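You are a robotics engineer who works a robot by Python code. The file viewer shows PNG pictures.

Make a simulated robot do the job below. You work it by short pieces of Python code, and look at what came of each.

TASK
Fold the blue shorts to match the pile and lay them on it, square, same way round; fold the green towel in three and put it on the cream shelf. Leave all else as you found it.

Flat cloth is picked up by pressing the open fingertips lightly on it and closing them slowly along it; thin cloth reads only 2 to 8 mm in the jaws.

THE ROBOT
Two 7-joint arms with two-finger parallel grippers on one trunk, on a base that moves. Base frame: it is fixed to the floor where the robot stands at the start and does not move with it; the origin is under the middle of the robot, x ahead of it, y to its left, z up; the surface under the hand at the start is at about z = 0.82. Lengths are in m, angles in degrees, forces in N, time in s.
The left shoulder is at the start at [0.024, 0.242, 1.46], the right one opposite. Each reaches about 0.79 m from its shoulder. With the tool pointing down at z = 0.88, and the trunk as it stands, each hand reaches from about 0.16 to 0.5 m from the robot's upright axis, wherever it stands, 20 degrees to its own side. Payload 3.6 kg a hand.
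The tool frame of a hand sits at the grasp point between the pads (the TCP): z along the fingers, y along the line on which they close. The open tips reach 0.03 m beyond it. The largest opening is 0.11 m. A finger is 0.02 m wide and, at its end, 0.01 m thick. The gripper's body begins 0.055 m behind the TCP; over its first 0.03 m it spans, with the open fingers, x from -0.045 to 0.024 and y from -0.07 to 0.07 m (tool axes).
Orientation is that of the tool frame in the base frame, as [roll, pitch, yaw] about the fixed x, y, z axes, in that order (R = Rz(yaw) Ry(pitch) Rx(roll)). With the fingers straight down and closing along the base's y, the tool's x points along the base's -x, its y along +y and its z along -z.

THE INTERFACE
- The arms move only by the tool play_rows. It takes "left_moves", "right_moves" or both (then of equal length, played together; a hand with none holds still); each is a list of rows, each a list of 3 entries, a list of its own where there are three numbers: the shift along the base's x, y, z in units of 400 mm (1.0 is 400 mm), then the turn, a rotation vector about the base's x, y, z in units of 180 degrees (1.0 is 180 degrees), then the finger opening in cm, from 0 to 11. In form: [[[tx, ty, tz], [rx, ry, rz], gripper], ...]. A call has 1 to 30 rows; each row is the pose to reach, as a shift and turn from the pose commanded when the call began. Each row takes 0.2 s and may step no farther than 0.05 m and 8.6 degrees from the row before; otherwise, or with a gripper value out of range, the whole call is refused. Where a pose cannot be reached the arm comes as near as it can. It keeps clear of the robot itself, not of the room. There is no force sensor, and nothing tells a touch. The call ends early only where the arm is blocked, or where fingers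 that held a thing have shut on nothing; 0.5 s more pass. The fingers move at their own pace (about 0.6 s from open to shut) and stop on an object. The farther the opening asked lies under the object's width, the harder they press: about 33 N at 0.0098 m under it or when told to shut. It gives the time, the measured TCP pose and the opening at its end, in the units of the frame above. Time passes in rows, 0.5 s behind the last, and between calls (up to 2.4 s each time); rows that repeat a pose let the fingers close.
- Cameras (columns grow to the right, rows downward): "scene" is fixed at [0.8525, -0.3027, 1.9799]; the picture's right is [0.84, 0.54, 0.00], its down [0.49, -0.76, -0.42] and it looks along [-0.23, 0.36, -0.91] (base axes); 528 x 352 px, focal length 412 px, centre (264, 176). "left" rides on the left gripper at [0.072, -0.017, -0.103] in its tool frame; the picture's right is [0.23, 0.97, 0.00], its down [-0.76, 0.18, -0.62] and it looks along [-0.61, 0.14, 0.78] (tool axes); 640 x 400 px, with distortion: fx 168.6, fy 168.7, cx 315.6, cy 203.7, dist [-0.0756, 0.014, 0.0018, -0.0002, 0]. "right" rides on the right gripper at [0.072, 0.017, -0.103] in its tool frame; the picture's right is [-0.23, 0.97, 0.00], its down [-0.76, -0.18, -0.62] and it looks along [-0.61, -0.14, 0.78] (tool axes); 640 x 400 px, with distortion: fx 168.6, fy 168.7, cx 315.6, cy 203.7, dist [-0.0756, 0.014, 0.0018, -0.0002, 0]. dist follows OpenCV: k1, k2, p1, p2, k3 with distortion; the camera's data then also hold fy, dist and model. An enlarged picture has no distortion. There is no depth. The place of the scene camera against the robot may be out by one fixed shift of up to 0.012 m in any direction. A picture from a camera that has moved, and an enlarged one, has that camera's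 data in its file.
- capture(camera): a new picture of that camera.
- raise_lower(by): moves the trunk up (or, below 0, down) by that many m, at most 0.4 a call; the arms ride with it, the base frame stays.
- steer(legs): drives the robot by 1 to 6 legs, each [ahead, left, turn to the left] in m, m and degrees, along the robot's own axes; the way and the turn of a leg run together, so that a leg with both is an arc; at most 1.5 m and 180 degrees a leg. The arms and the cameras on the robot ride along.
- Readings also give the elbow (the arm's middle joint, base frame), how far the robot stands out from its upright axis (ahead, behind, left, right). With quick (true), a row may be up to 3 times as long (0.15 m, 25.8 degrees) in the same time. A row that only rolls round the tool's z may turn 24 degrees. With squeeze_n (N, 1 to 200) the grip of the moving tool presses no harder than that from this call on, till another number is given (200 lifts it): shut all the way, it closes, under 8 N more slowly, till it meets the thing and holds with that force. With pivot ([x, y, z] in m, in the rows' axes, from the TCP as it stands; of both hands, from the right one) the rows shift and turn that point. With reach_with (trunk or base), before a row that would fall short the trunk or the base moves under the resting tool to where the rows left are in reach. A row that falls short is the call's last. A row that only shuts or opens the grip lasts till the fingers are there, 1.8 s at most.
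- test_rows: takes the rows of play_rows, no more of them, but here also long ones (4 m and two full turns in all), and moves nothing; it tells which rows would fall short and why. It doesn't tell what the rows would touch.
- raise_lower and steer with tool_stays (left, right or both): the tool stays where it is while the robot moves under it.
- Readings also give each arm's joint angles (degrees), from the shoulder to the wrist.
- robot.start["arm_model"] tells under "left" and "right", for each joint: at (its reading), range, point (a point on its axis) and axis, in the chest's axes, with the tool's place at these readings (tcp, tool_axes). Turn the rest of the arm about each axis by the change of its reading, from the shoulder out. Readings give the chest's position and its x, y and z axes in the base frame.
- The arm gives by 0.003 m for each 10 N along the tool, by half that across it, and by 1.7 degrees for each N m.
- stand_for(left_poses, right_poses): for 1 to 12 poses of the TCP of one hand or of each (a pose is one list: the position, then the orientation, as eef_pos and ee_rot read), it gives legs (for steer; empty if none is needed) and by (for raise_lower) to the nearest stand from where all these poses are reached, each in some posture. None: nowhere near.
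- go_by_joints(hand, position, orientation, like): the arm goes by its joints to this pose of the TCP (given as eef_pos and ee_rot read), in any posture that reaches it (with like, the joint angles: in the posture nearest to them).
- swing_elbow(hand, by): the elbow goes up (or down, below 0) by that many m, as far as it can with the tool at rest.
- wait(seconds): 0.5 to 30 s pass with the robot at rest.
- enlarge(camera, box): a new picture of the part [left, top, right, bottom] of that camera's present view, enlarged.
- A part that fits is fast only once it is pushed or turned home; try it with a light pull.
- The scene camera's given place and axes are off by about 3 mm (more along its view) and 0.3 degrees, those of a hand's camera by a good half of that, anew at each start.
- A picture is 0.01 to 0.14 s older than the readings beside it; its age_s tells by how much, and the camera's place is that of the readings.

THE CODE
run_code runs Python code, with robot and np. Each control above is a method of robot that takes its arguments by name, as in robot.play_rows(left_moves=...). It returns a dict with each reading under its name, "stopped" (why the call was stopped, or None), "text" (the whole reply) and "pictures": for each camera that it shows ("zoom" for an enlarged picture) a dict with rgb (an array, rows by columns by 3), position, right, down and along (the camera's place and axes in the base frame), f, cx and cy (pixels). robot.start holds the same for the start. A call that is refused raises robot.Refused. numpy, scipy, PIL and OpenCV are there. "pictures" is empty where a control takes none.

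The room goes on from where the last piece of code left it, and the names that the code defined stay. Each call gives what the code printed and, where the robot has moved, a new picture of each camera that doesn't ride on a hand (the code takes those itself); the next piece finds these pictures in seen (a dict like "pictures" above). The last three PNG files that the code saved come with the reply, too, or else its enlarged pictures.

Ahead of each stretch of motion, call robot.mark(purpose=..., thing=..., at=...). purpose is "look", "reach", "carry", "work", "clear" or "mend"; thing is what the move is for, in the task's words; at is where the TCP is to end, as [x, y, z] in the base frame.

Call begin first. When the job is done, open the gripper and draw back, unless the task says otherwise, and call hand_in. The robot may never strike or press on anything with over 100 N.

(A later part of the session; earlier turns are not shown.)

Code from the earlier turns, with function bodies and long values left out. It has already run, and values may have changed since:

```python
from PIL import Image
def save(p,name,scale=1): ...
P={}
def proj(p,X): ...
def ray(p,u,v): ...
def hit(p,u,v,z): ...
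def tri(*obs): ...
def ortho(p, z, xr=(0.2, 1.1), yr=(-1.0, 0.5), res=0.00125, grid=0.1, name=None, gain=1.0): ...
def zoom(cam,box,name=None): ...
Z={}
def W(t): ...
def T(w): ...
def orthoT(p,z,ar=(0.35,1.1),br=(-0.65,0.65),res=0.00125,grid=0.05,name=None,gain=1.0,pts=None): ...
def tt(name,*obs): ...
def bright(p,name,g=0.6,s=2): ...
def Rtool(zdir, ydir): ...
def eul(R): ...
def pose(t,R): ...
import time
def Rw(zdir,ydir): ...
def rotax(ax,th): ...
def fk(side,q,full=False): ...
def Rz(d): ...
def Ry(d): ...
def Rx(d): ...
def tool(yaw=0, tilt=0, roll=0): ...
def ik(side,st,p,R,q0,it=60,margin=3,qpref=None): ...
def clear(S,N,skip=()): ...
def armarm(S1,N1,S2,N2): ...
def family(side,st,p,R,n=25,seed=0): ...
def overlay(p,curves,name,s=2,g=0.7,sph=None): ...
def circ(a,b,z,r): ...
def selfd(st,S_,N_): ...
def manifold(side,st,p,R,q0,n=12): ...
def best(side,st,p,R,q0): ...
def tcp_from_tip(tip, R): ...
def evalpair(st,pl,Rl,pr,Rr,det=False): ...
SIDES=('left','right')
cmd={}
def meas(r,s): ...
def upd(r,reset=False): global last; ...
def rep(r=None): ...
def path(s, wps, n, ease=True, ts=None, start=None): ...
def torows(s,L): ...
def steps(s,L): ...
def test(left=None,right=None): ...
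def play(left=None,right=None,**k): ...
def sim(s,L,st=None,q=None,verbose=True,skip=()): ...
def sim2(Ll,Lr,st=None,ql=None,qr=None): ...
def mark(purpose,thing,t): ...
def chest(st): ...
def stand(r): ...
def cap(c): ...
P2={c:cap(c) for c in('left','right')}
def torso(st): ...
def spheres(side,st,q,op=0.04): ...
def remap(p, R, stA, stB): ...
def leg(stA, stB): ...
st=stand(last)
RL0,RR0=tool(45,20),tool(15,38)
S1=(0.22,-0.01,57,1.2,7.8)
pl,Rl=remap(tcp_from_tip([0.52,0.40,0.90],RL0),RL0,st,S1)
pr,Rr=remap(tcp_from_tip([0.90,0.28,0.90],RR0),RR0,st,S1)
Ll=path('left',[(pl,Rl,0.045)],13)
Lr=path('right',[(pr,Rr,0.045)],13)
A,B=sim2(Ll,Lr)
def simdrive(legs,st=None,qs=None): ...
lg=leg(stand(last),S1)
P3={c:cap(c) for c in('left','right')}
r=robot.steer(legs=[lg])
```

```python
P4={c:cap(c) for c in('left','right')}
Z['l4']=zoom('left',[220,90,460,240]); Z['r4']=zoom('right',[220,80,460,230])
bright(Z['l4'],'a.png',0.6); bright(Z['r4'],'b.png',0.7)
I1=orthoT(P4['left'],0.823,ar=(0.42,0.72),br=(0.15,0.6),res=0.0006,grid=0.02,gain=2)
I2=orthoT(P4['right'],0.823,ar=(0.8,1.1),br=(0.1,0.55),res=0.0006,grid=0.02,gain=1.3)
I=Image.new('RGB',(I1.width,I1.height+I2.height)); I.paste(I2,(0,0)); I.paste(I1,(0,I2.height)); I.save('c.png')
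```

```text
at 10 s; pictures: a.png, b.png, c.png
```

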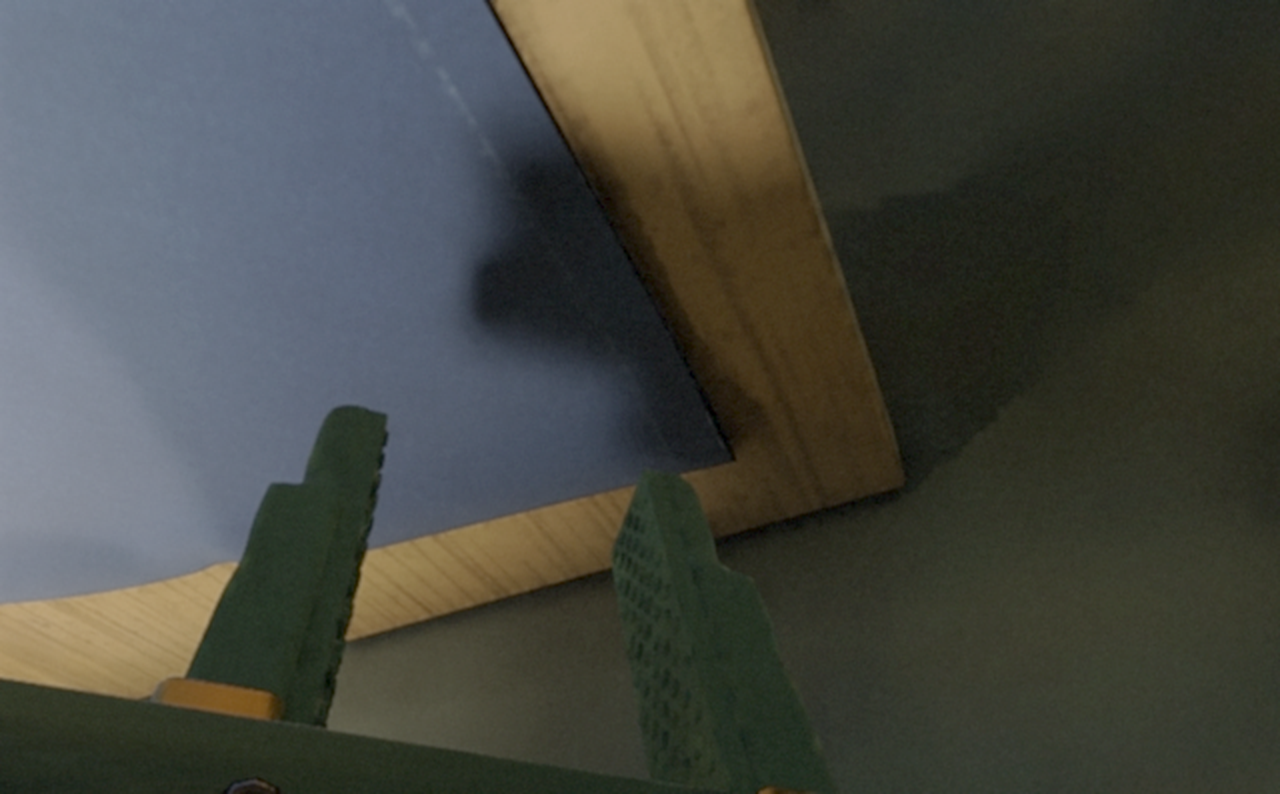

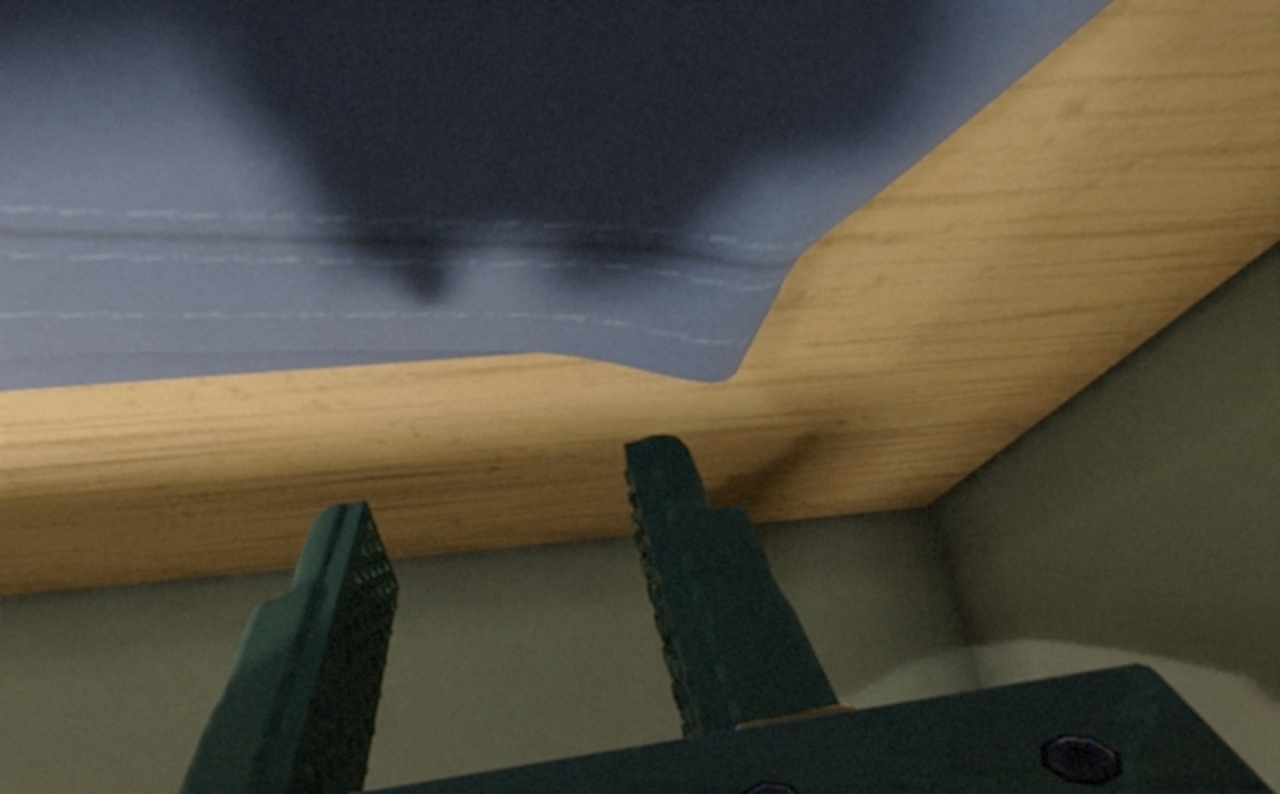

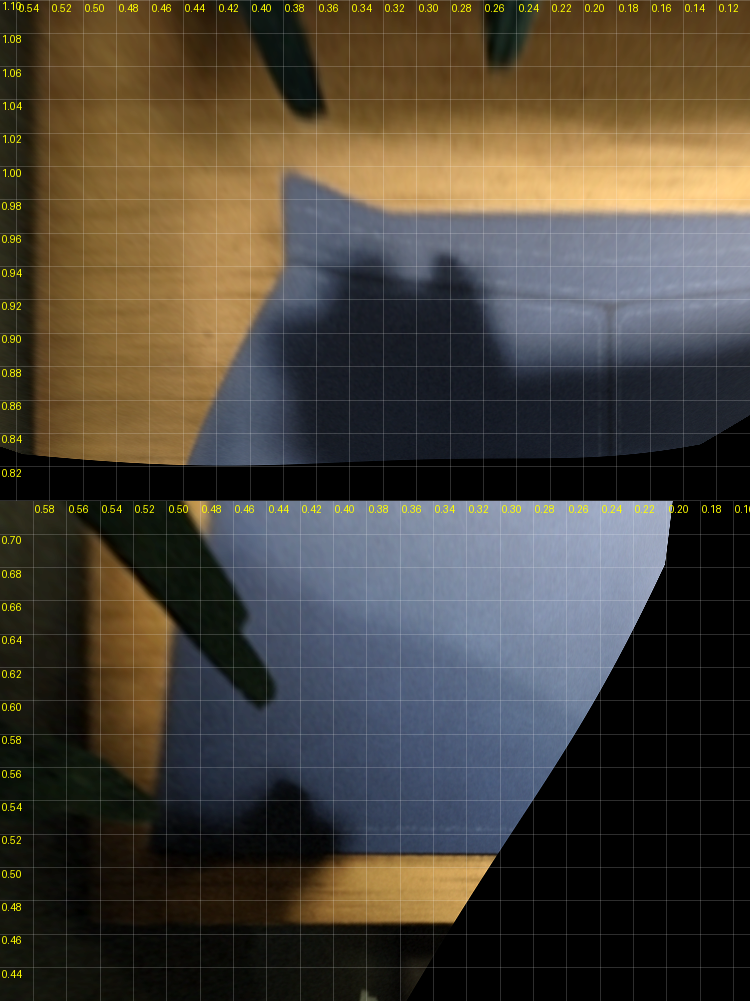

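```python
tt('table corner L',(Z['towel_l'],488,64),(P2['left'],673/2,347/2),(P3['left'],877/2,421/2),(Z['l4'],905/2,484/2))
tt('hem corner L',(Z['towel_l'],442,64),(P2['left'],637/2,347/2),(P3['left'],822/2,429/2),(Z['l4'],735/2,460/2))
tt('inner hem R leg (Lcam)',(P['left'],502/2,148/2),(P2['left'],435/2,149/2),(P3['left'],454/2,236/2))
tt('waist corner R',(Z['shorts'],338,366),(Z['r4'],733/2,379/2))
tt('waist seam end R',(Z['shorts'],345,352),(Z['r4'],797/2,260/2))
tt('far-left table corner R',(Z['shelf_r'],447,240),(Z['r4'],928/2,505/2))
tt('Y joint R',(Z['shorts'],272,319),(P3['right'],922/2,266/2))
tt('notch R',(Z['shorts'],148,172),(P3['right'],405/2,184/2))
tt('pile far-left top R',(Z['p2'],1103/2,707/2),(P2['right'],338/2,345/2),(P3['right'],447/2,373/2))
tt('pile waist far R',(Z['p2'],285/2,488/2),(P2['right'],171/2,303/2),(P3['right'],322/2,427/2))
tt('pile waist near R',(Z['p1'],138/2,488/2),(P2['right'],83/2,159/2))
tt('pile hem R',(Z['p1'],298/2,152/2),(P2['right'],96/2,69/2))
tt('pile near-left R',(Z['p1'],1043/2,470/2),(P2['right'],308/2,152/2))
tt('shelf corner R',(Z['shelf_r'],108,180),(P2['right'],190/2,544/2))
```

```text
table corner L T [0.4693 0.5396 0.8253] err [0.0024 0.0027 0.0017 0.0029]
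hem corner L T [0.5085 0.4996 0.8318] err [0.0031 0.0032 0.0023 0.002 ]
inner hem R leg (Lcam) T [0.5093 0.1478 0.8248] err [0.0035 0.0014 0.0033]
waist corner R T [0.9732 0.3686 0.8377] err [0.0021 0.0021]
waist seam end R T [0.9296 0.3698 0.8345] err [0.0023 0.0023]
far-left table corner R T [1.1237 0.5374 0.8188] err [0.0056 0.0056]
Y joint R T [0.9104 0.1819 0.825 ] err [0. 0.]
notch R T [ 0.6996 -0.113   0.8057] err [0.0011 0.0011]
pile far-left top R T [ 0.8213 -0.2202  0.8419] err [0.0012 0.0017 0.0028]
pile waist far R T [ 0.8511 -0.4935  0.8313] err [0.0048 0.0089 0.0134]
pile waist near R T [ 0.6497 -0.4943  0.8411] err [0.001 0.001]
pile hem R T [ 0.5463 -0.4314  0.8377] err [0.0007 0.0007]
pile near-left R T [ 0.5475 -0.2406  0.8278] err [0.0011 0.0011]
shelf corner R T [ 0.8898 -0.1732  1.1537] err [0.0015 0.0015]
at 10 s; pictures: none, as the robot has not moved
```

```python
dL=np.array([0.7071,-0.7071,0]); cL=np.array([0.508,0.500,0])
tipL=cL+dL*0.0245+np.array([0,0,0.8225])
tipR=np.array([0.949,0.356,0.8200])
gL=tcp_from_tip(tipL,RL0); gR=tcp_from_tip(tipR,RR0); print(gL,gR)
up=np.array([0,0,1.])
Ll=path('left',[(gL+up*0.03+dL*0.004,RL0,0.045),(gL,RL0,0.045)],9,ts=[0.6,1]); Lr=path('right',[(gR+up*0.03,RR0,0.045),(gR,RR0,0.045)],9,ts=[0.6,1])
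A,B=sim2(Ll,Lr); test(Ll,Lr)
```

```text
[0.5247 0.4821 0.8541] [0.9388 0.3533 0.8498]
left maxerr 0.0002 q end [  86.    8. -104.   70.   86.  -71.   80.] elbow [0.205  0.4425 1.1265] {'wall': (0.025, 'body', 8), 'towel': (0.014, 'wrist', 3)}
right maxerr 0.0002 q end [ 78.  28. -90.  40.  63. -63.  91.] elbow [0.7065 0.078  1.0976] {'shelf': (0.049, 'wrist', 2), 'table': (0.046, 'cam', 8)}
arm-arm (0.19087013482960438, 'body', 'wrist') 0
steps L (np.float64(0.0217), np.float64(0.0))
steps R (np.float64(0.0248), np.float64(0.0))
every row is in reach
at 10 s; pictures: scene
```

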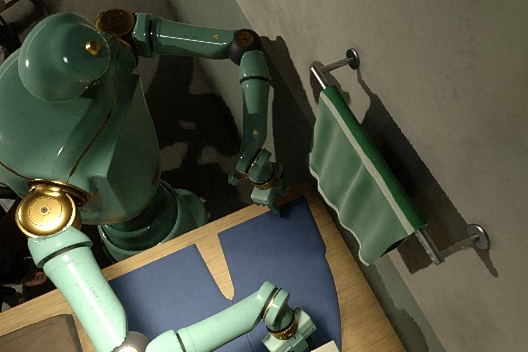

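```python
RL0=tool(45,28); gL=tcp_from_tip(tipL,RL0)
Ll=path('left',[(gL+up*0.024+dL*0.003,RL0,0.045),(gL,RL0,0.045)],9,ts=[0.62,1])
A,B=sim2(Ll,Lr)
mark('reach','blue shorts',gL)
r=play(Ll,Lr)
def both(n1='a.png',n2='b.png',box=[220,90,440,228],g=0.6):
    a=zoom('left',box); b=zoom('right',box); bright(a,n1,g); bright(b,n2,g); return a,b
both()
```

```text
left maxerr 0.0001 q end [  86.   11. -106.   78.   72.  -67.   90.] elbow [0.1905 0.45   1.1253] {'wall': (0.035, 'finger', 8), 'towel': (0.035, 'wrist', 2), 'table': (0.073, 'cam', 8)}
right maxerr 0.0002 q end [ 78.  28. -90.  40.  63. -63.  91.] elbow [0.7065 0.078  1.0976] {'shelf': (0.049, 'wrist', 2), 'table': (0.046, 'cam', 8)}
arm-arm (0.1921804489608942, 'body', 'wrist') 0
t 12.5 stopped None stand [ 0.218 -0.008 57.1    1.199  7.863] chest x [0.8962, 0.4219, -0.1368] out [0.74, 0.32, 0.34, 0.45]
  left p [0.5222 0.479  0.8567] err [0.6 0.  3. ] ang 0.3 open 0.0451 q [86.1, 11.1, -105.7, 79.1, 71.9, -68.4, 90.5] elbow [0.1897 0.4529 1.1249] {'wall': (0.036, 'finger')}
  right p [0.9388 0.3536 0.8497] err [ 0.   0.3 -0.1] ang 0.1 open 0.0451 q [77.1, 28.4, -87.4, 41.0, 62.2, -63.8, 90.8] elbow [0.7075 0.0774 1.0949] {'table': (0.048, 'cam')}
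at 12 s; pictures: scene, a.png, b.png
```

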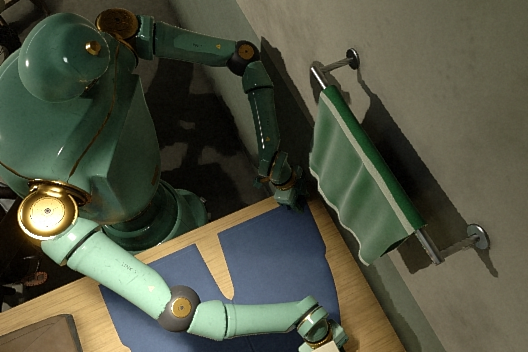

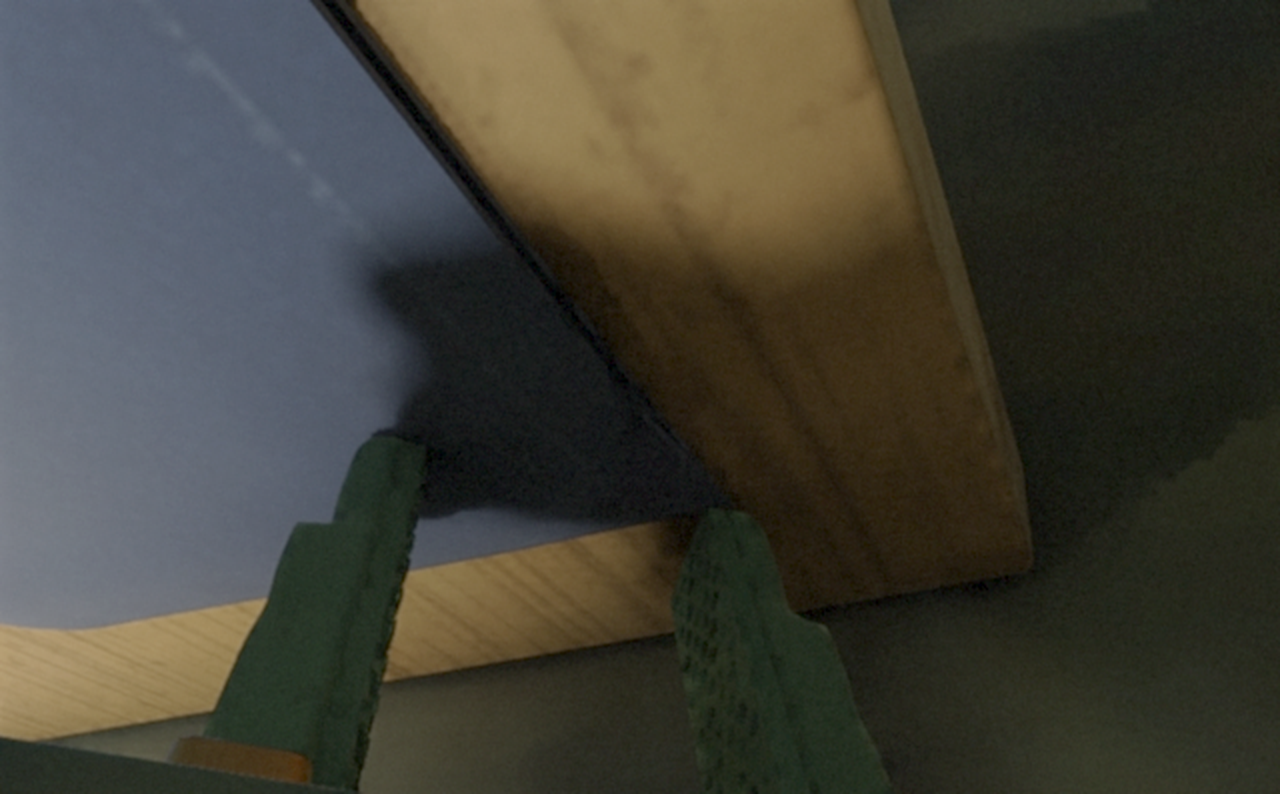

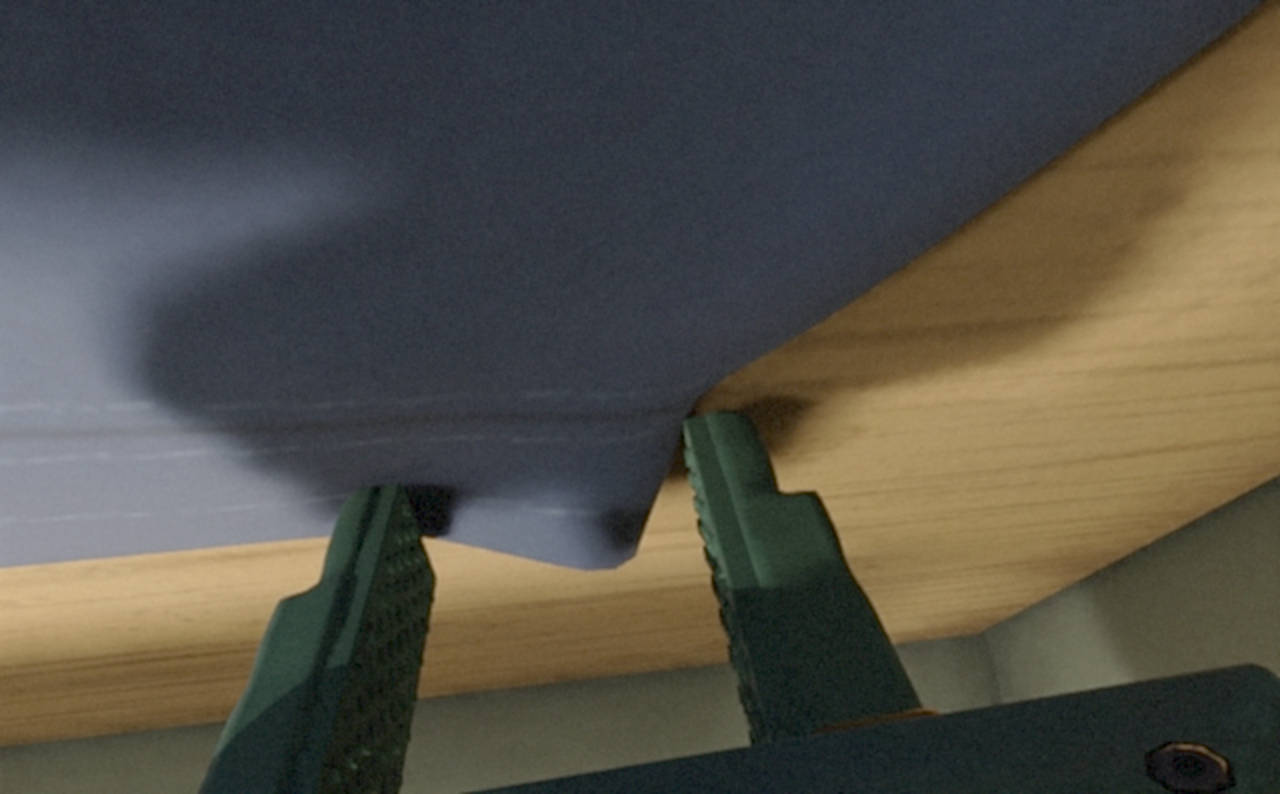

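```python
def pinch(s,dz,shift,n=8,o0=None):
    p,R,o=cmd[s]; o0=o0 or o
    L=[(p+up*dz,R,o0)]
    for k in range(1,n+1):
        u=k/n; L.append((p+up*dz+np.array(shift)*u,R,o0*(1-u)))
    L+= [L[-1]]*2
    return L
yR=RR0[:,1]; print(yR,RL0[:,1])
Ll=pinch('left',0.0008,dL*0.02); Lr=pinch('right',-0.0025,-yR*0.02)
mark('work','blue shorts',Ll[-1][0])
r=play(Ll,Lr)
both()
```

```text
[-0.2588  0.9659  0.    ] [-0.7071  0.7071  0.    ]
t 14.7 stopped None stand [ 0.218 -0.009 57.1    1.199  7.863] chest x [0.8963, 0.4219, -0.1368] out [0.71, 0.32, 0.33, 0.46]
  left p [0.5361 0.4652 0.8569] err [0.4 0.4 2.4] ang 0.3 open 0.003 q [85.6, 8.1, -105.3, 77.2, 72.2, -69.7, 91.5] elbow [0.2029 0.4448 1.1228] {'wall': (0.052, 'body')}
  right p [0.943  0.3352 0.8492] err [-1.   1.3  1.9] ang 0.3 open 0.0067 q [76.2, 33.2, -87.3, 47.9, 60.9, -64.6, 93.6] elbow [0.7206 0.0539 1.0949] {'table': (0.046, 'cam')}
at 15 s; pictures: scene, a.png, b.png
```

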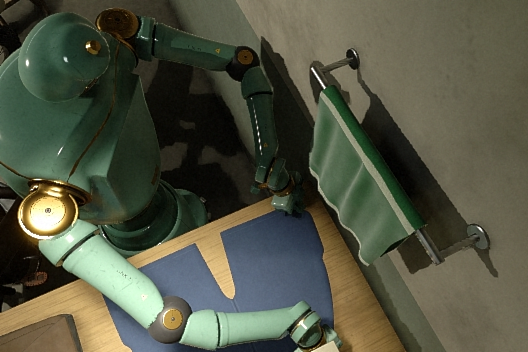

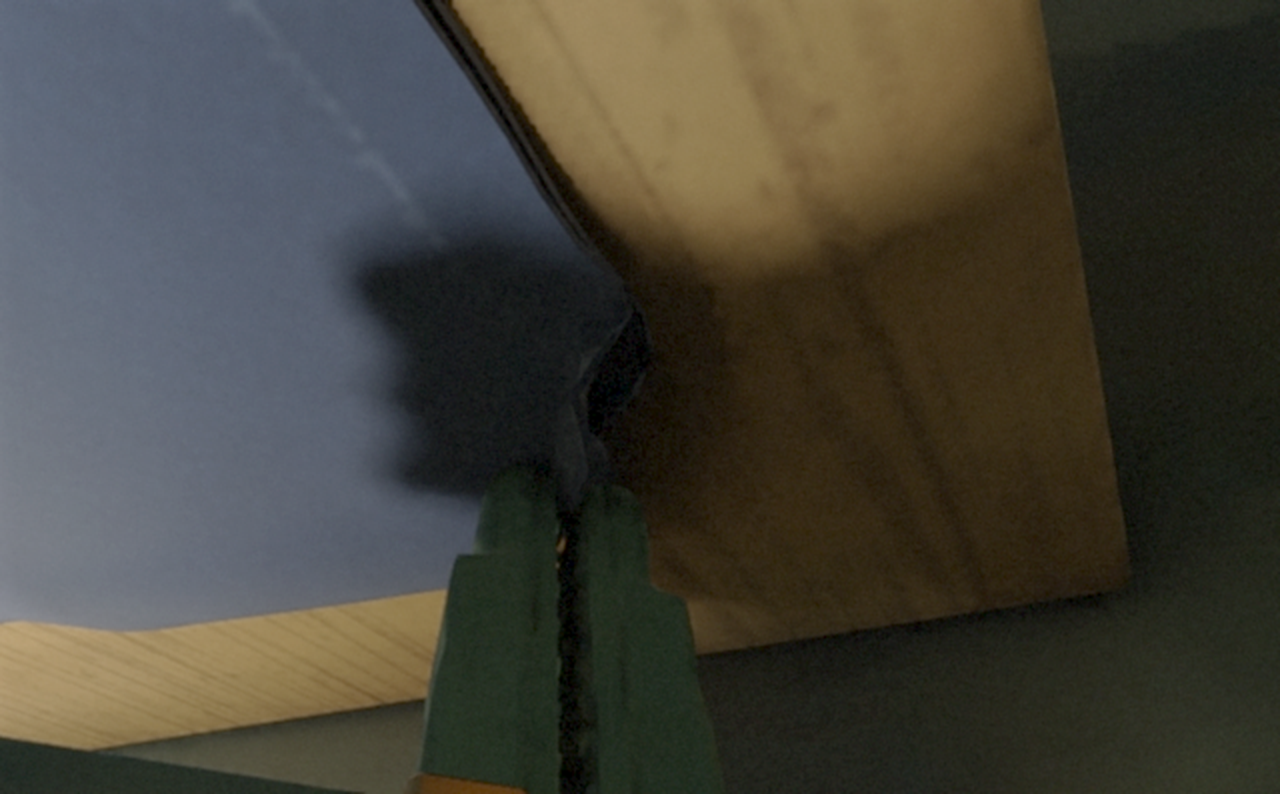

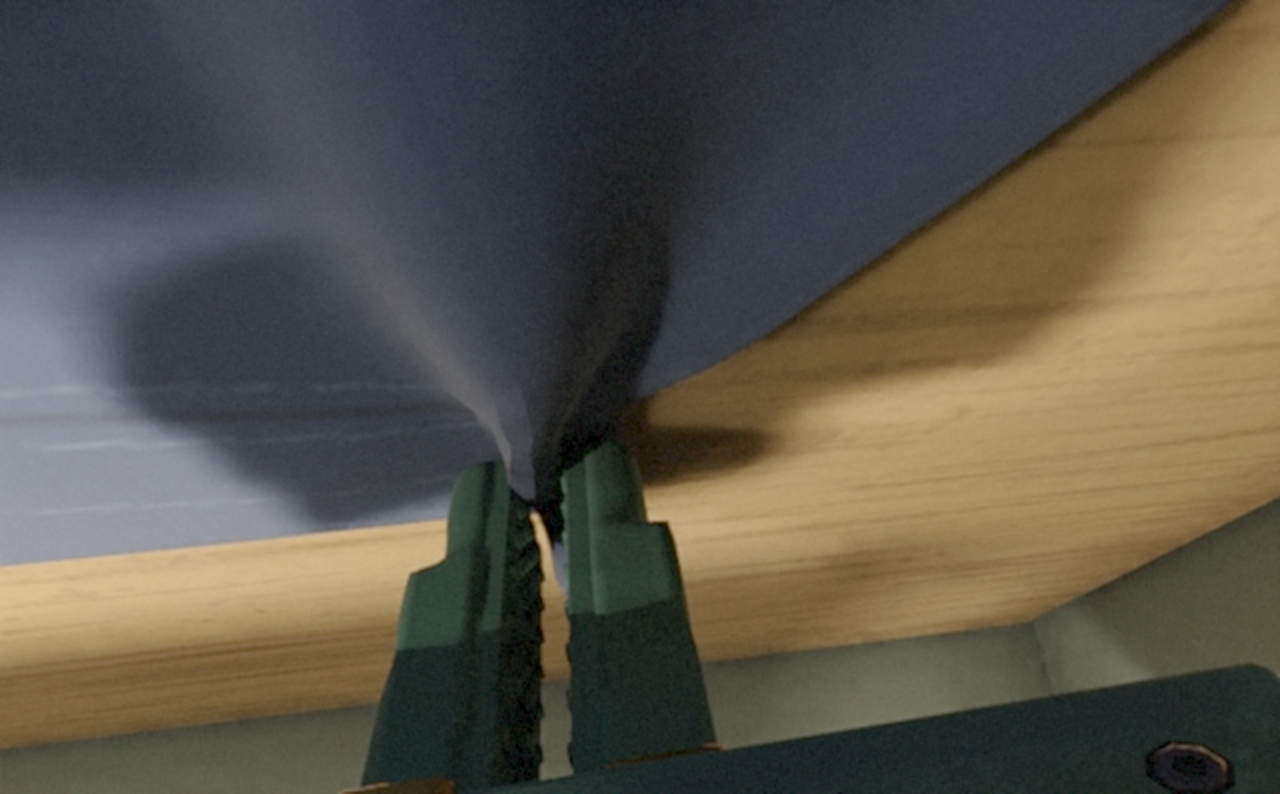

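```python
def tip_of(p,R):
    x=R[:,0]; k=0.01*np.sign(-x[2]) if abs(x[2])>0.05 else 0
    return np.array(p)+0.03*R[:,2]+k*x
print(tip_of(*meas(last,'left')),tip_of(*meas(last,'right')))
def wp(tip,R,o=0.0): return (tcp_from_tip(tip,R),R,o)
def simstay(stA,stB,pl,pr,ql,qr,n=12):
    worst={}; mind=(9,)
    for k in range(1,n+1):
        st=tuple(np.array(stA)+(np.array(stB)-np.array(stA))*k/n)
        ql,el=ik('left',st,pl[0],pl[1],ql); qr,er=ik('right',st,pr[0],pr[1],qr)
        A=spheres('left',st,ql,0.0); B=spheres('right',st,qr,0.0)
        for s,X,e in(('left',A,el),('right',B,er)):
            c=clear(*X); c['self']=selfd(st,*X)[:2]; c['ik']=(0.1-e*100,'')
            for kk,v in c.items():
                if (s,kk) not in worst or v[0]<worst[s,kk][0]: worst[s,kk]=(round(v[0],3),v[1],k)
        d=armarm(*A,*B)
        if d[0]<mind[0]: mind=d
    print('stay',np.round(ql),np.round(qr),{k:v for k,v in worst.items() if v[0]<0.06},mind)
    return ql,qr
L1=path('left',[wp([0.54,0.40,0.885],tool(38,28)),wp([0.54,0.30,0.955],tool(24,27)),wp([0.54,0.22,0.98],tool(10,25))],14)
R1=path('right',[wp([0.953,0.30,0.86],tool(15,38)),wp([0.952,0.245,0.90],tool(14,38)),wp([0.952,0.20,0.912],tool(13,38))],14)
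A,B=sim2(L1,R1)
for S2 in[(0.18,-0.04,22,1.2,7.8),(0.2,-0.03,20,1.2,7.8),(0.2,-0.05,22,1.2,7.8),(0.21,-0.02,15,1.2,7.8)]:
    print(S2)
    ql,qr=simstay(stand(last),S2,L1[-1],R1[-1],A[-1][0],B[-1][0])
    L2=path('left',[wp([0.54,0.10,0.965],tool(-10,24)),wp([0.54,-0.02,0.90],tool(-30,22)),wp([0.54,-0.10,0.84],tool(-42,20))],14,start=L1[-1])
    R2=path('right',[wp([0.952,0.135,0.905],tool(11,38)),wp([0.953,0.07,0.87],tool(7,38)),wp([0.953,0.03,0.836],tool(3,38))],14,start=R1[-1])
    sim2(L2,R2,S2,ql,qr)
```

```text
[0.5399 0.469  0.8257] [0.9532 0.3381 0.8194]
left maxerr 0.0002 q end [103.  -3. -96. 106.  94. -85.  92.] elbow [0.2583 0.4127 1.2194] {'wall': (0.049, 'upper', 3), 'towel': (0.062, 'wrist', 1)}
right maxerr 0.0002 q end [ 80.  65. -86.  91.  67. -82. 105.] elbow [ 0.7667 -0.1052  1.1519] {'shelf': (0.013, 'wrist', 13), 'table': (0.05, 'cam', 0)}
arm-arm (0.1617738098553051, 'wrist', 'upper') 13
(0.18, -0.04, 22, 1.2, 7.8)
stay [ 108.   37. -104.  130.   93.  -90.  112.] [  89.  -10. -104.   15.   84.  -52.   62.] {('left', 'wall'): (0.037, 'upper', 12), ('right', 'shelf'): (0.013, 'wrist', 9), ('right', 'ik'): (np.float64(-4.333), '', 12)} (0.13545597911958282, 'body', 'upper')
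left maxerr 0.0 q end [  84.  -13. -106.   93.   81.  -76.   73.] elbow [0.4529 0.2232 1.1166] {'wall': (0.044, 'upper', 0), 'self': (0.067, 'wrist', 9)}
right maxerr 0.0401 q end [  82.   -3. -124.    7.  106.  -47.   57.] elbow [ 0.589  -0.0918  1.097 ] {'shelf': (0.025, 'wrist', 5), 'table': (0.061, 'cam', 13)}
arm-arm (-0.01144172615064995, 'wrist', 'upper') 13
(0.2, -0.03, 20, 1.2, 7.8)
stay [ 110.   39. -106.  136.   92.  -92.  119.] [ 88. -11. -99.  17.  80. -54.  64.] {('left', 'wall'): (0.026, 'upper', 12), ('right', 'shelf'): (0.013, 'wrist', 9), ('right', 'ik'): (np.float64(-3.231), '', 12)} (0.1420597584776335, 'body', 'fore')
left maxerr 0.0 q end [  84.  -13. -108.   97.   80.  -78.   79.] elbow [0.4825 0.2251 1.1189] {'wall': (0.034, 'upper', 0), 'towel': (0.055, 'upper', 4), 'self': (0.047, 'wrist', 9)}
right maxerr 0.0291 q end [ 80.  -4. -99.   9.  80. -51.  60.] elbow [ 0.6035 -0.087   1.1009] {'shelf': (0.016, 'wrist', 5), 'table': (0.06, 'cam', 13)}
arm-arm (-0.005166597345619875, 'wrist', 'upper') 13
(0.2, -0.05, 22, 1.2, 7.8)
stay [ 109.   41. -105.  134.   92.  -90.  113.] [ 88. -12. -98.  14.  79. -54.  63.] {('left', 'wall'): (0.035, 'upper', 12), ('right', 'shelf'): (0.013, 'wrist', 9), ('right', 'ik'): (np.float64(-3.542), '', 12)} (0.14045341172392267, 'body', 'fore')
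left maxerr 0.0 q end [  84.  -11. -107.   99.   79.  -78.   77.] elbow [0.4723 0.225  1.1175] {'wall': (0.042, 'upper', 0), 'towel': (0.072, 'upper', 5), 'self': (0.051, 'wrist', 9)}
right maxerr 0.0321 q end [  92.   10. -126.   45.   83.  -49.   91.] elbow [ 0.649  -0.1636  1.1485] {'shelf': (0.019, 'wrist', 5), 'table': (0.062, 'cam', 13)}
arm-arm (0.06970936724988347, 'wrist', 'upper') 13
(0.21, -0.02, 15, 1.2, 7.8)
stay [ 105.   43. -100.  140.   97. -101.  125.] [ 85. -13. -78.  16.  65. -54.  54.] {('left', 'wall'): (0.016, 'upper', 12), ('left', 'ik'): (np.float64(-1.102), '', 12), ('right', 'shelf'): (0.013, 'wrist', 9), ('right', 'ik'): (np.float64(-4.841), '', 12)} (0.13926585732603936, 'body', 'fore')
left maxerr 0.0109 q end [ 69.  -7. -96. 101.  75. -97.  82.] elbow [0.4861 0.2335 1.0474] {'wall': (0.023, 'upper', 0), 'towel': (0.022, 'upper', 4), 'self': (0.039, 'wrist', 9)}
right maxerr 0.0433 q end [ 82.   7. -99.  40.  67. -58.  81.] elbow [ 0.6287 -0.1671  1.1093] {'shelf': (0.021, 'wrist', 5), 'table': (0.062, 'cam', 13)}
arm-arm (0.05025707981338379, 'wrist', 'upper') 13
at 15 s; pictures: none, as the robot has not moved
```

```python
def foldposes(u,tl_end,yl_end,hl=0.145,hr=0.075,tr_mid=52,tr_end=40,yr_end=5):
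    # u 0..1 along the fold
    sh=np.sin(np.pi*u)**0.9 if 0<u<1 else 0
    tl=np.array([0.54,0.469+(-0.10-0.469)*u,0.826+0.012*u+hl*sh]); tr=np.array([0.953,0.338+(0.03-0.338)*u,0.820+0.014*u+hr*sh])
    Rl=tool(45+(yl_end-45)*u,28+(tl_end-28)*u); Rr=tool(15+(yr_end-15)*u,38+(tr_end-38)*u+(tr_mid-39)*sh)
    return wp(tl,Rl),wp(tr,Rr)
def score(us,S2,tl,yl,verbose=False,**k):
    stA=stand(last); ql=np.array(last['left_joint angles']); qr=np.array(last['right_joint angles']); worst={}
    seq=[(stA,u) for u in np.linspace(0.05,us,9)]+[(tuple(np.array(stA)+(np.array(S2)-np.array(stA))*j/6),us) for j in range(1,7)]+[(S2,u) for u in np.linspace(us,1,7)[1:]]
    for i,(st,u) in enumerate(seq):
        pl,pr=foldposes(u,tl,yl,**k)
        ql,el=ik('left',st,pl[0],pl[1],ql,it=25); qr,er=ik('right',st,pr[0],pr[1],qr,it=25)
        A=spheres('left',st,ql,0.0); B=spheres('right',st,qr,0.0)
        for s,X,e,q in(('left',A,el,ql),('right',B,er,qr)):
            c=clear(*X,skip=('table',)); c['self']=selfd(st,*X)[:2]; c['ik']=(0.1-e*100,''); c['q4']=(min(q[3]-12,144-q[3])/300,''); c['q2']=((q[1]+23)/150,'')
            for kk,v in c.items():
                if (s,kk) not in worst or v[0]<worst[s,kk][0]: worst[s,kk]=(round(float(v[0]),3),v[1],i)
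        d=armarm(*A,*B)
        if 'aa' not in worst or d[0]<worst['aa'][0]: worst['aa']=(round(d[0],3),d[1:],i)
    if verbose: print({k:v for k,v in worst.items() if v[0]<0.07},np.round(ql),np.round(qr))
    return min(v[0] for v in worst.values())
rng=np.random.default_rng(1); out=[]; t0=time.time()
while time.time()-t0<45:
    x=(round(rng.uniform(0.5,0.78),2),(round(rng.uniform(0.17,0.24),3),round(rng.uniform(-0.07,0.02),3),round(rng.uniform(18,36)),1.2,7.8),round(rng.uniform(10,30)),round(rng.uniform(-45,-25)))
    out.append((score(*x),x))
out.sort(key=lambda o:-o[0]); print(len(out))
for o in out[:8]: print(o); score(*o[1],verbose=True)
```

```text
650
(0.047, (0.53, (0.198, -0.058, 28, 1.2, 7.8), 21, -42))
{('left', 'wall'): (0.047, 'upper', 1), ('left', 'towel'): (0.058, 'wrist', 0), ('left', 'self'): (0.051, 'wrist', 19), ('left', 'q4'): (0.054, '', 14), ('left', 'q2'): (0.054, '', 20)} [  83.  -15. -108.   96.   79.  -75.   71.] [ 78.  26. -89.  58.  56. -66.  93.]
(0.035, (0.6, (0.223, -0.068, 26, 1.2, 7.8), 17, -35))
{('left', 'wall'): (0.048, 'upper', 1), ('left', 'towel'): (0.057, 'wrist', 0), ('left', 'self'): (0.035, 'wrist', 19), ('left', 'q4'): (0.039, '', 14), ('left', 'q2'): (0.053, '', 8)} [  85.  -14. -109.  101.   82.  -81.   85.] [ 77.  23. -90.  62.  55. -70.  97.]
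(0.035, (0.54, (0.206, -0.057, 31, 1.2, 7.8), 16, -42))
{('left', 'wall'): (0.048, 'upper', 1), ('left', 'towel'): (0.057, 'wrist', 0), ('left', 'self'): (0.05, 'wrist', 19), ('left', 'q4'): (0.065, '', 14), ('left', 'q2'): (0.035, '', 20)} [ 72. -18. -99.  90.  83. -92.  65.] [ 77.  33. -90.  67.  56. -69.  98.]
(0.035, (0.5, (0.199, -0.059, 28, 1.2, 7.8), 24, -31))
{('left', 'wall'): (0.048, 'upper', 1), ('left', 'towel'): (0.058, 'wrist', 0), ('left', 'self'): (0.035, 'wrist', 20), ('left', 'q4'): (0.049, '', 14), ('left', 'q2'): (0.049, '', 20), ('right', 'q4'): (0.057, '', 14)} [  84.  -16. -110.   98.   73.  -78.   89.] [ 78.  26. -90.  59.  56. -66.  93.]
(0.034, (0.59, (0.225, -0.043, 26, 1.2, 7.8), 13, -37))
{('left', 'wall'): (0.048, 'upper', 1), ('left', 'towel'): (0.056, 'wrist', 0), ('left', 'self'): (0.034, 'wrist', 18), ('left', 'q4'): (0.046, '', 14), ('left', 'q2'): (0.037, '', 20), 'aa': (0.061, ('wrist', 'upper'), 20)} [  74.  -17. -101.   93.   86.  -95.   80.] [ 77.  28. -90.  67.  55. -70.  98.]
(0.034, (0.62, (0.186, -0.069, 29, 1.2, 7.8), 14, -45))
{('left', 'wall'): (0.047, 'upper', 1), ('left', 'towel'): (0.056, 'wrist', 0), ('left', 'self'): (0.044, 'wrist', 8), ('left', 'q2'): (0.034, '', 20), 'aa': (0.056, ('wrist', 'upper'), 20)} [  83.  -18. -106.   87.   91.  -79.   59.] [ 78.  24. -89.  53.  57. -64.  90.]
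(0.034, (0.55, (0.173, -0.014, 24, 1.2, 7.8), 21, -40))
{('left', 'wall'): (0.047, 'upper', 1), ('left', 'towel'): (0.058, 'wrist', 0), ('left', 'self'): (0.048, 'wrist', 8), ('left', 'q4'): (0.066, '', 14), ('left', 'q2'): (0.034, '', 20), ('right', 'q4'): (0.061, '', 14), 'aa': (0.045, ('wrist', 'upper'), 20)} [ 72. -18. -98.  86.  76. -87.  70.] [ 78.  23. -89.  49.  58. -58.  81.]
(0.034, (0.56, (0.202, -0.047, 22, 1.2, 7.8), 17, -29))
{('left', 'wall'): (0.048, 'upper', 1), ('left', 'towel'): (0.057, 'wrist', 0), ('left', 'self'): (0.046, 'wrist', 8), ('left', 'q4'): (0.042, '', 14), ('left', 'q2'): (0.049, '', 20), ('right', 'q4'): (0.034, '', 14), 'aa': (0.051, ('wrist', 'upper'), 20)} [  86.  -16. -109.   96.   84.  -82.   92.] [ 78.  17. -89.  50.  57. -63.  87.]
at 15 s; pictures: none, as the robot has not moved
```

```python
def easeu(n,a=0.55):
    u=np.arange(1,n+1)/n; return (1-a)*u+a*(3*u**2-2*u**3)
us=0.54; S2=(0.198,-0.052,27,1.2,7.8)
U=easeu(16)*us
FP=[foldposes(u,21,-42) for u in U]
L1=[f[0] for f in FP]; R1=[f[1] for f in FP]
sim2(L1,R1); r=test(L1,R1)
if 'every row' in r['text']:
    mark('work','blue shorts',L1[-1][0])
    r=play(L1,R1)
    bright(cap('left'),'a.png',0.6); bright(cap('right'),'b.png',0.6); bright(zoom('scene',[60,150,380,352]),'c.png',0.7)
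```

```text
left maxerr 0.0001 q end [102.  -9. -96. 106.  95. -83.  85.] elbow [0.2812 0.3906 1.2155] {'wall': (0.047, 'upper', 3), 'towel': (0.057, 'wrist', 1), 'self': (0.052, 'wrist', 15)}
right maxerr 0.0002 q end [ 75.  69. -89. 100.  48. -85. 124.] elbow [ 0.7629 -0.1276  1.1429] {'shelf': (0.07, 'wrist', 8), 'table': (0.05, 'cam', 0)}
arm-arm (0.1210866456042923, 'wrist', 'upper') 15
steps L (np.float64(0.0279), np.float64(3.7))
steps R (np.float64(0.0151), np.float64(1.5))
every row is in reach
t 18.4 stopped None stand [ 0.218 -0.009 57.1    1.198  7.921] chest x [0.8961, 0.4219, -0.1378] out [0.57, 0.32, 0.3, 0.59]
  left p [0.5377 0.1615 1.0074] err [ 0.9 -0.4 -0.5] ang 0.1 open 0.003 q [102.8, -9.4, -95.9, 106.0, 95.2, -82.2, 84.8] elbow [0.2834 0.3912 1.219 ] {}
  right p [0.9363 0.1692 0.9287] err [0.5 0.4 0.3] ang 0.4 open 0.0041 q [75.9, 69.2, -89.9, 100.8, 47.9, -84.9, 123.9] elbow [ 0.7629 -0.1281  1.144 ] {}
at 19 s; pictures: scene, a.png, b.png, c.png
```

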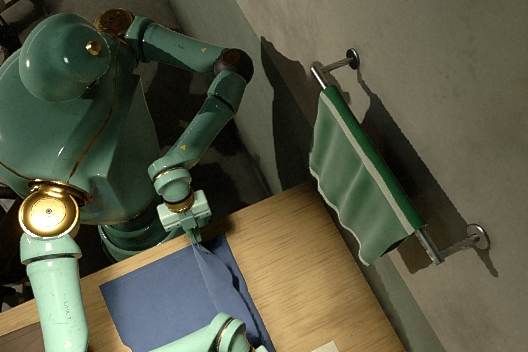

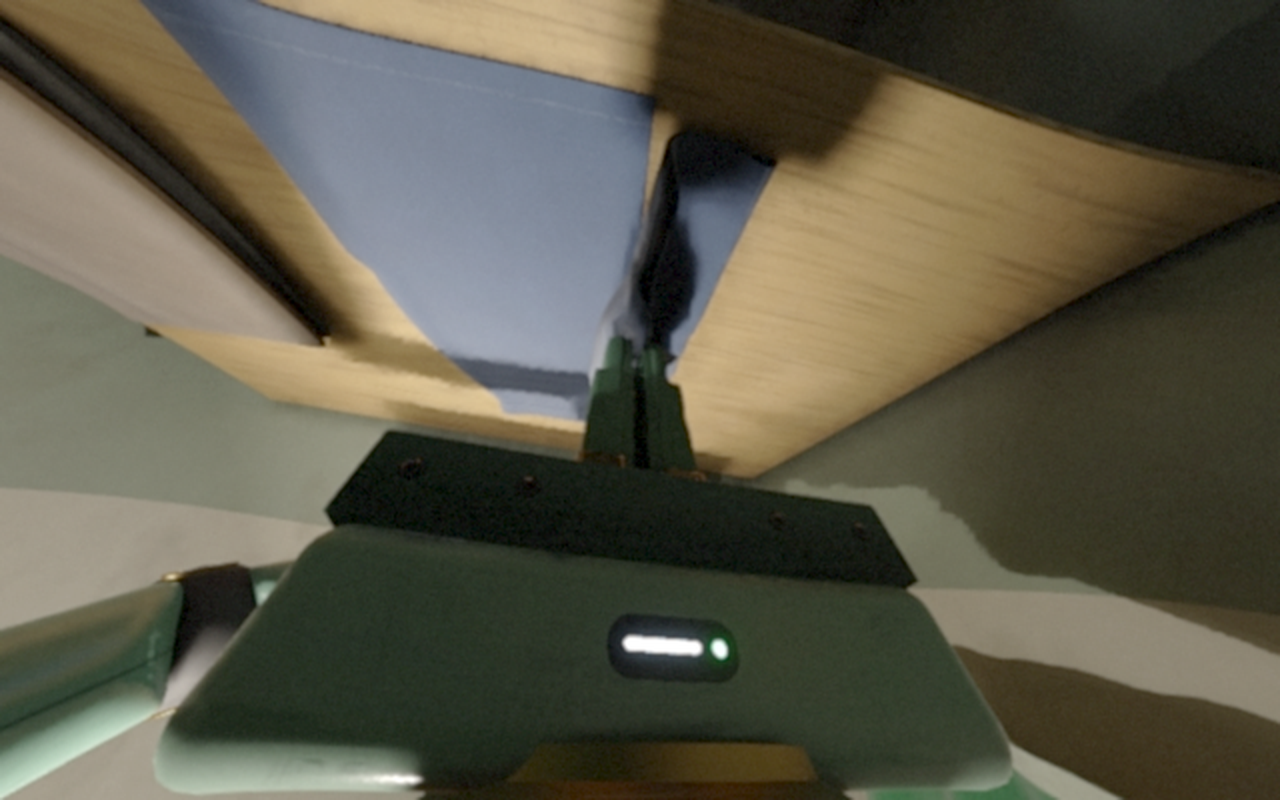

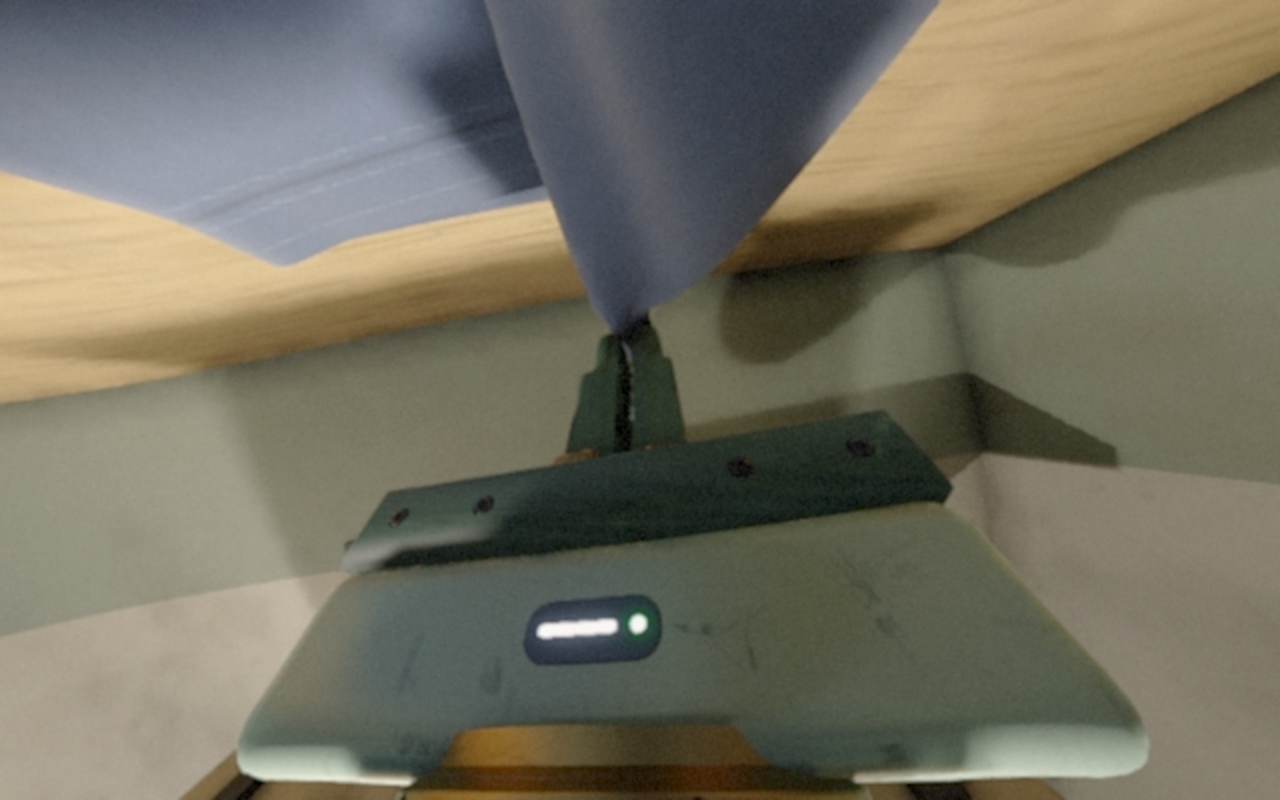

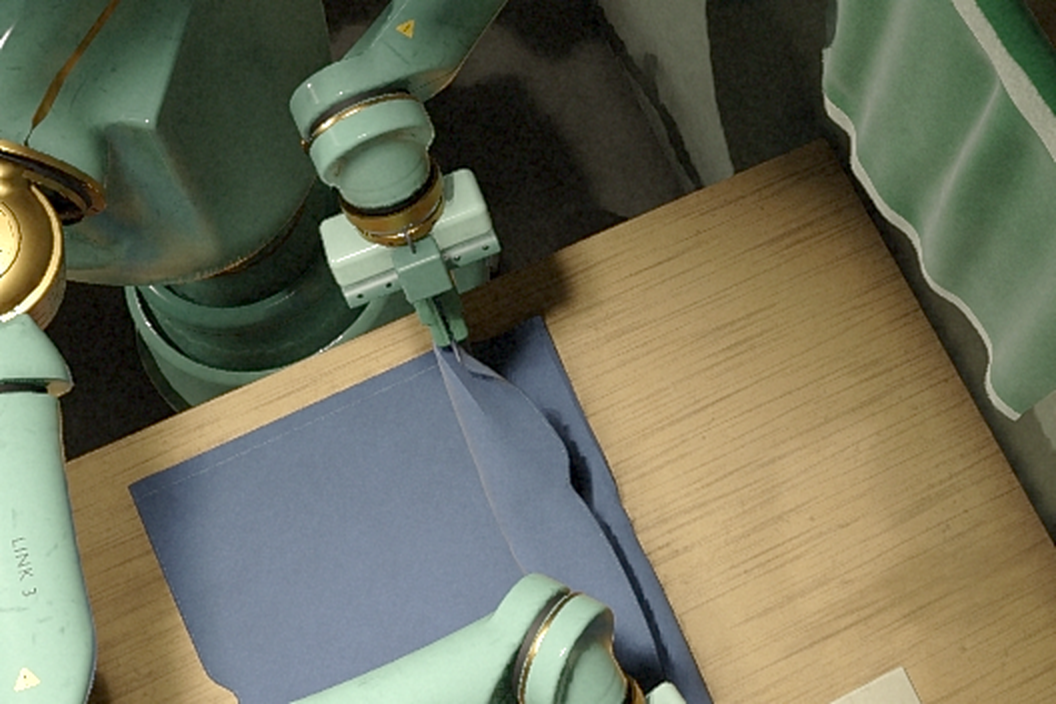

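```python
lg=leg(stand(last),S2); print(lg)
simstay(stand(last),S2,cmd['left'],cmd['right'],np.array(last['left_joint angles']),np.array(last['right_joint angles']))
r=robot.steer(legs=[lg],tool_stays='both'); upd(r); rep(r); print(r['text'][-300:])
```

```text
[-0.044761735705616285, -0.018871882968958097, -30.100000000000005]
stay [ 107.   27. -103.  129.   92.  -85.  103.] [ 83.   3. -91.  36.  47. -61.  93.] {('left', 'self'): (0.057, 'wrist', 1)} (0.13488961484077128, 'wrist', 'upper')
t 23.7 stopped None stand [ 0.199 -0.055 27.2    1.199  7.909] chest x [0.9872, -0.0801, -0.1376] out [0.79, 0.31, 0.42, 0.3]
  left p [0.5362 0.1635 1.0077] err [-0.6  1.7 -0.2] ang 0.1 open 0.003 q [108.3, 26.7, -103.3, 129.0, 92.0, -84.4, 102.8] elbow [0.3511 0.4284 1.243 ] {}
  right p [0.9346 0.1725 0.9283] err [-1.2  3.7 -0.1] ang 0.3 open 0.0041 q [82.8, 3.4, -90.9, 37.7, 47.1, -61.9, 92.9] elbow [ 0.6314 -0.0886  1.115 ] {}
right_elbow: [0.4899, -0.408, 1.115]
trunk travel left (down, up): [-0.312, 0.451]
robot x, y, heading: [0.1406, -0.1515, -4.6]
stands out: [0.79, 0.31, 0.42, 0.3]
chest position: [0.1892, -0.1514, 1.1988]
chest axes: [[0.9872, -0.0801, -0.1376], [0.0808, 0.9967, -0.0003], [0.1372, -0.0108, 0.9905]]
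at 24 s; pictures: scene
```

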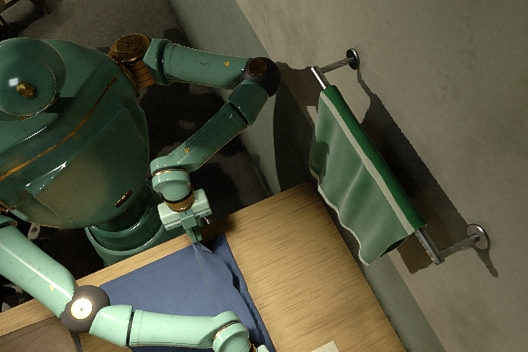

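```python
upd(last,True)
for s in SIDES: cmd[s][2]=0.0
def tool2(yaw,tilt,roll): return Rx(roll)@tool(yaw,tilt)
def fold2(n,rl,rr,tl=21,yl=-42):
    L=[];R=[]
    for e in easeu(n):
        u=us+(1-us)*e; a,b=foldposes(u,tl,yl); ta=tip_of(a[0],a[1]); tb=tip_of(b[0],b[1])
        ta[1]+=0.003*e; 
        L.append(wp(ta,Rx(rl*e)@a[1])); R.append(wp(tb+up*0.003*e,Rx(rr*e)@b[1]))
    return L,R
for rl,rr in[(0,25),(10,30),(20,30)]:
    L2,R2=fold2(15,rl,rr); print(rl,rr); sim2(L2,R2); test(L2,R2)
```

```text
0 25
left maxerr 0.0001 q end [  85.  -15. -109.   97.   79.  -74.   72.] elbow [0.4499 0.2268 1.1206] {'wall': (0.076, 'upper', 0), 'self': (0.048, 'wrist', 10)}
right maxerr 0.0001 q end [ 74.  37. -88.  69.  46. -40. 102.] elbow [ 0.6613 -0.2756  1.0897] {'shelf': (0.071, 'wrist', 0), 'table': (0.054, 'body', 14)}
arm-arm (0.10764397327057387, 'wrist', 'upper') 14
steps L (np.float64(0.0255), np.float64(3.4))
steps R (np.float64(0.0143), np.float64(2.3))
every row is in reach
10 30
left maxerr 0.0001 q end [  74.  -19. -101.   91.   83.  -98.   73.] elbow [0.4378 0.1964 1.0774] {'wall': (0.078, 'upper', 0), 'self': (0.04, 'wrist', 10)}
right maxerr 0.0001 q end [ 73.  39. -88.  69.  42. -34. 104.] elbow [ 0.6589 -0.2847  1.0866] {'shelf': (0.071, 'wrist', 0), 'table': (0.046, 'body', 14)}
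arm-arm (0.07550122720858296, 'wrist', 'upper') 14
steps L (np.float64(0.0259), np.float64(3.5))
steps R (np.float64(0.0145), np.float64(2.7))
every row is in reach
20 30
left maxerr 0.046 q end [  64.  -20.  -96.   86.   86. -124.   80.] elbow [0.4154 0.1803 1.0333] {'wall': (0.079, 'upper', 0), 'table': (0.072, 'body', 14), 'self': (0.033, 'wrist', 9)}
right maxerr 0.0001 q end [ 73.  39. -88.  69.  42. -34. 104.] elbow [ 0.6589 -0.2847  1.0866] {'shelf': (0.071, 'wrist', 0), 'table': (0.046, 'body', 14)}
arm-arm (0.05307687153521784, 'wrist', 'upper') 12
steps L (np.float64(0.0263), np.float64(3.9))
steps R (np.float64(0.0145), np.float64(2.7))
left hand would fall short: row 15 (row 15: joint 2 at its end (1 is at the shoulder); short by 0.008 m and 1.0 degrees; no clear posture reaches the last pose from here; it does with the base -0.071 m ahead and -0.071 to the left; it does with the tool turned by [-3.0, 15.0, -2.0] degrees about the base axes; with reach_with the robot looks for a place from which the rows are in reach)
at 24 s; pictures: scene
```

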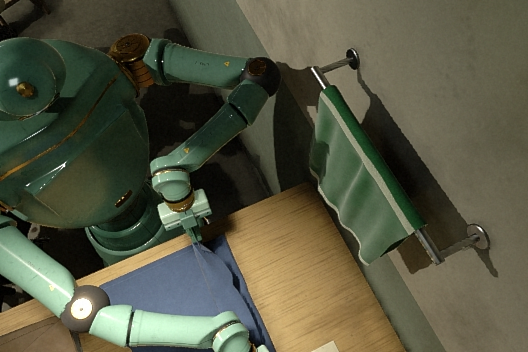

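```python
L2,R2=fold2(15,8,30)
mark('work','blue shorts',L2[-1][0])
r=play(L2,R2)
Q={c:cap(c) for c in('left','right','scene')}
bright(Q['left'],'a.png',0.6); bright(Q['right'],'b.png',0.6); bright(zoom('scene',[40,200,290,352]),'c.png',0.7)
```

```text
t 27.2 stopped None stand [ 0.199 -0.055 27.2    1.2    7.834] chest x [0.9874, -0.08, -0.1363] out [0.73, 0.31, 0.31, 0.48]
  left p [ 0.5387 -0.1016  0.87  ] err [-0.3 -1.1  0.6] ang 0.4 open 0.003 q [84.3, -20.7, -108.3, 91.5, 84.6, -84.6, 74.4] elbow [0.4509 0.1973 1.122 ] {}
  right p [0.941  0.0135 0.8629] err [-0.5 -1.   0.9] ang 0.2 open 0.0037 q [71.9, 39.4, -86.7, 69.6, 42.5, -34.4, 103.5] elbow [ 0.6562 -0.2862  1.0848] {'table': (0.047, 'body')}
at 28 s; pictures: scene, a.png, b.png, c.png
```

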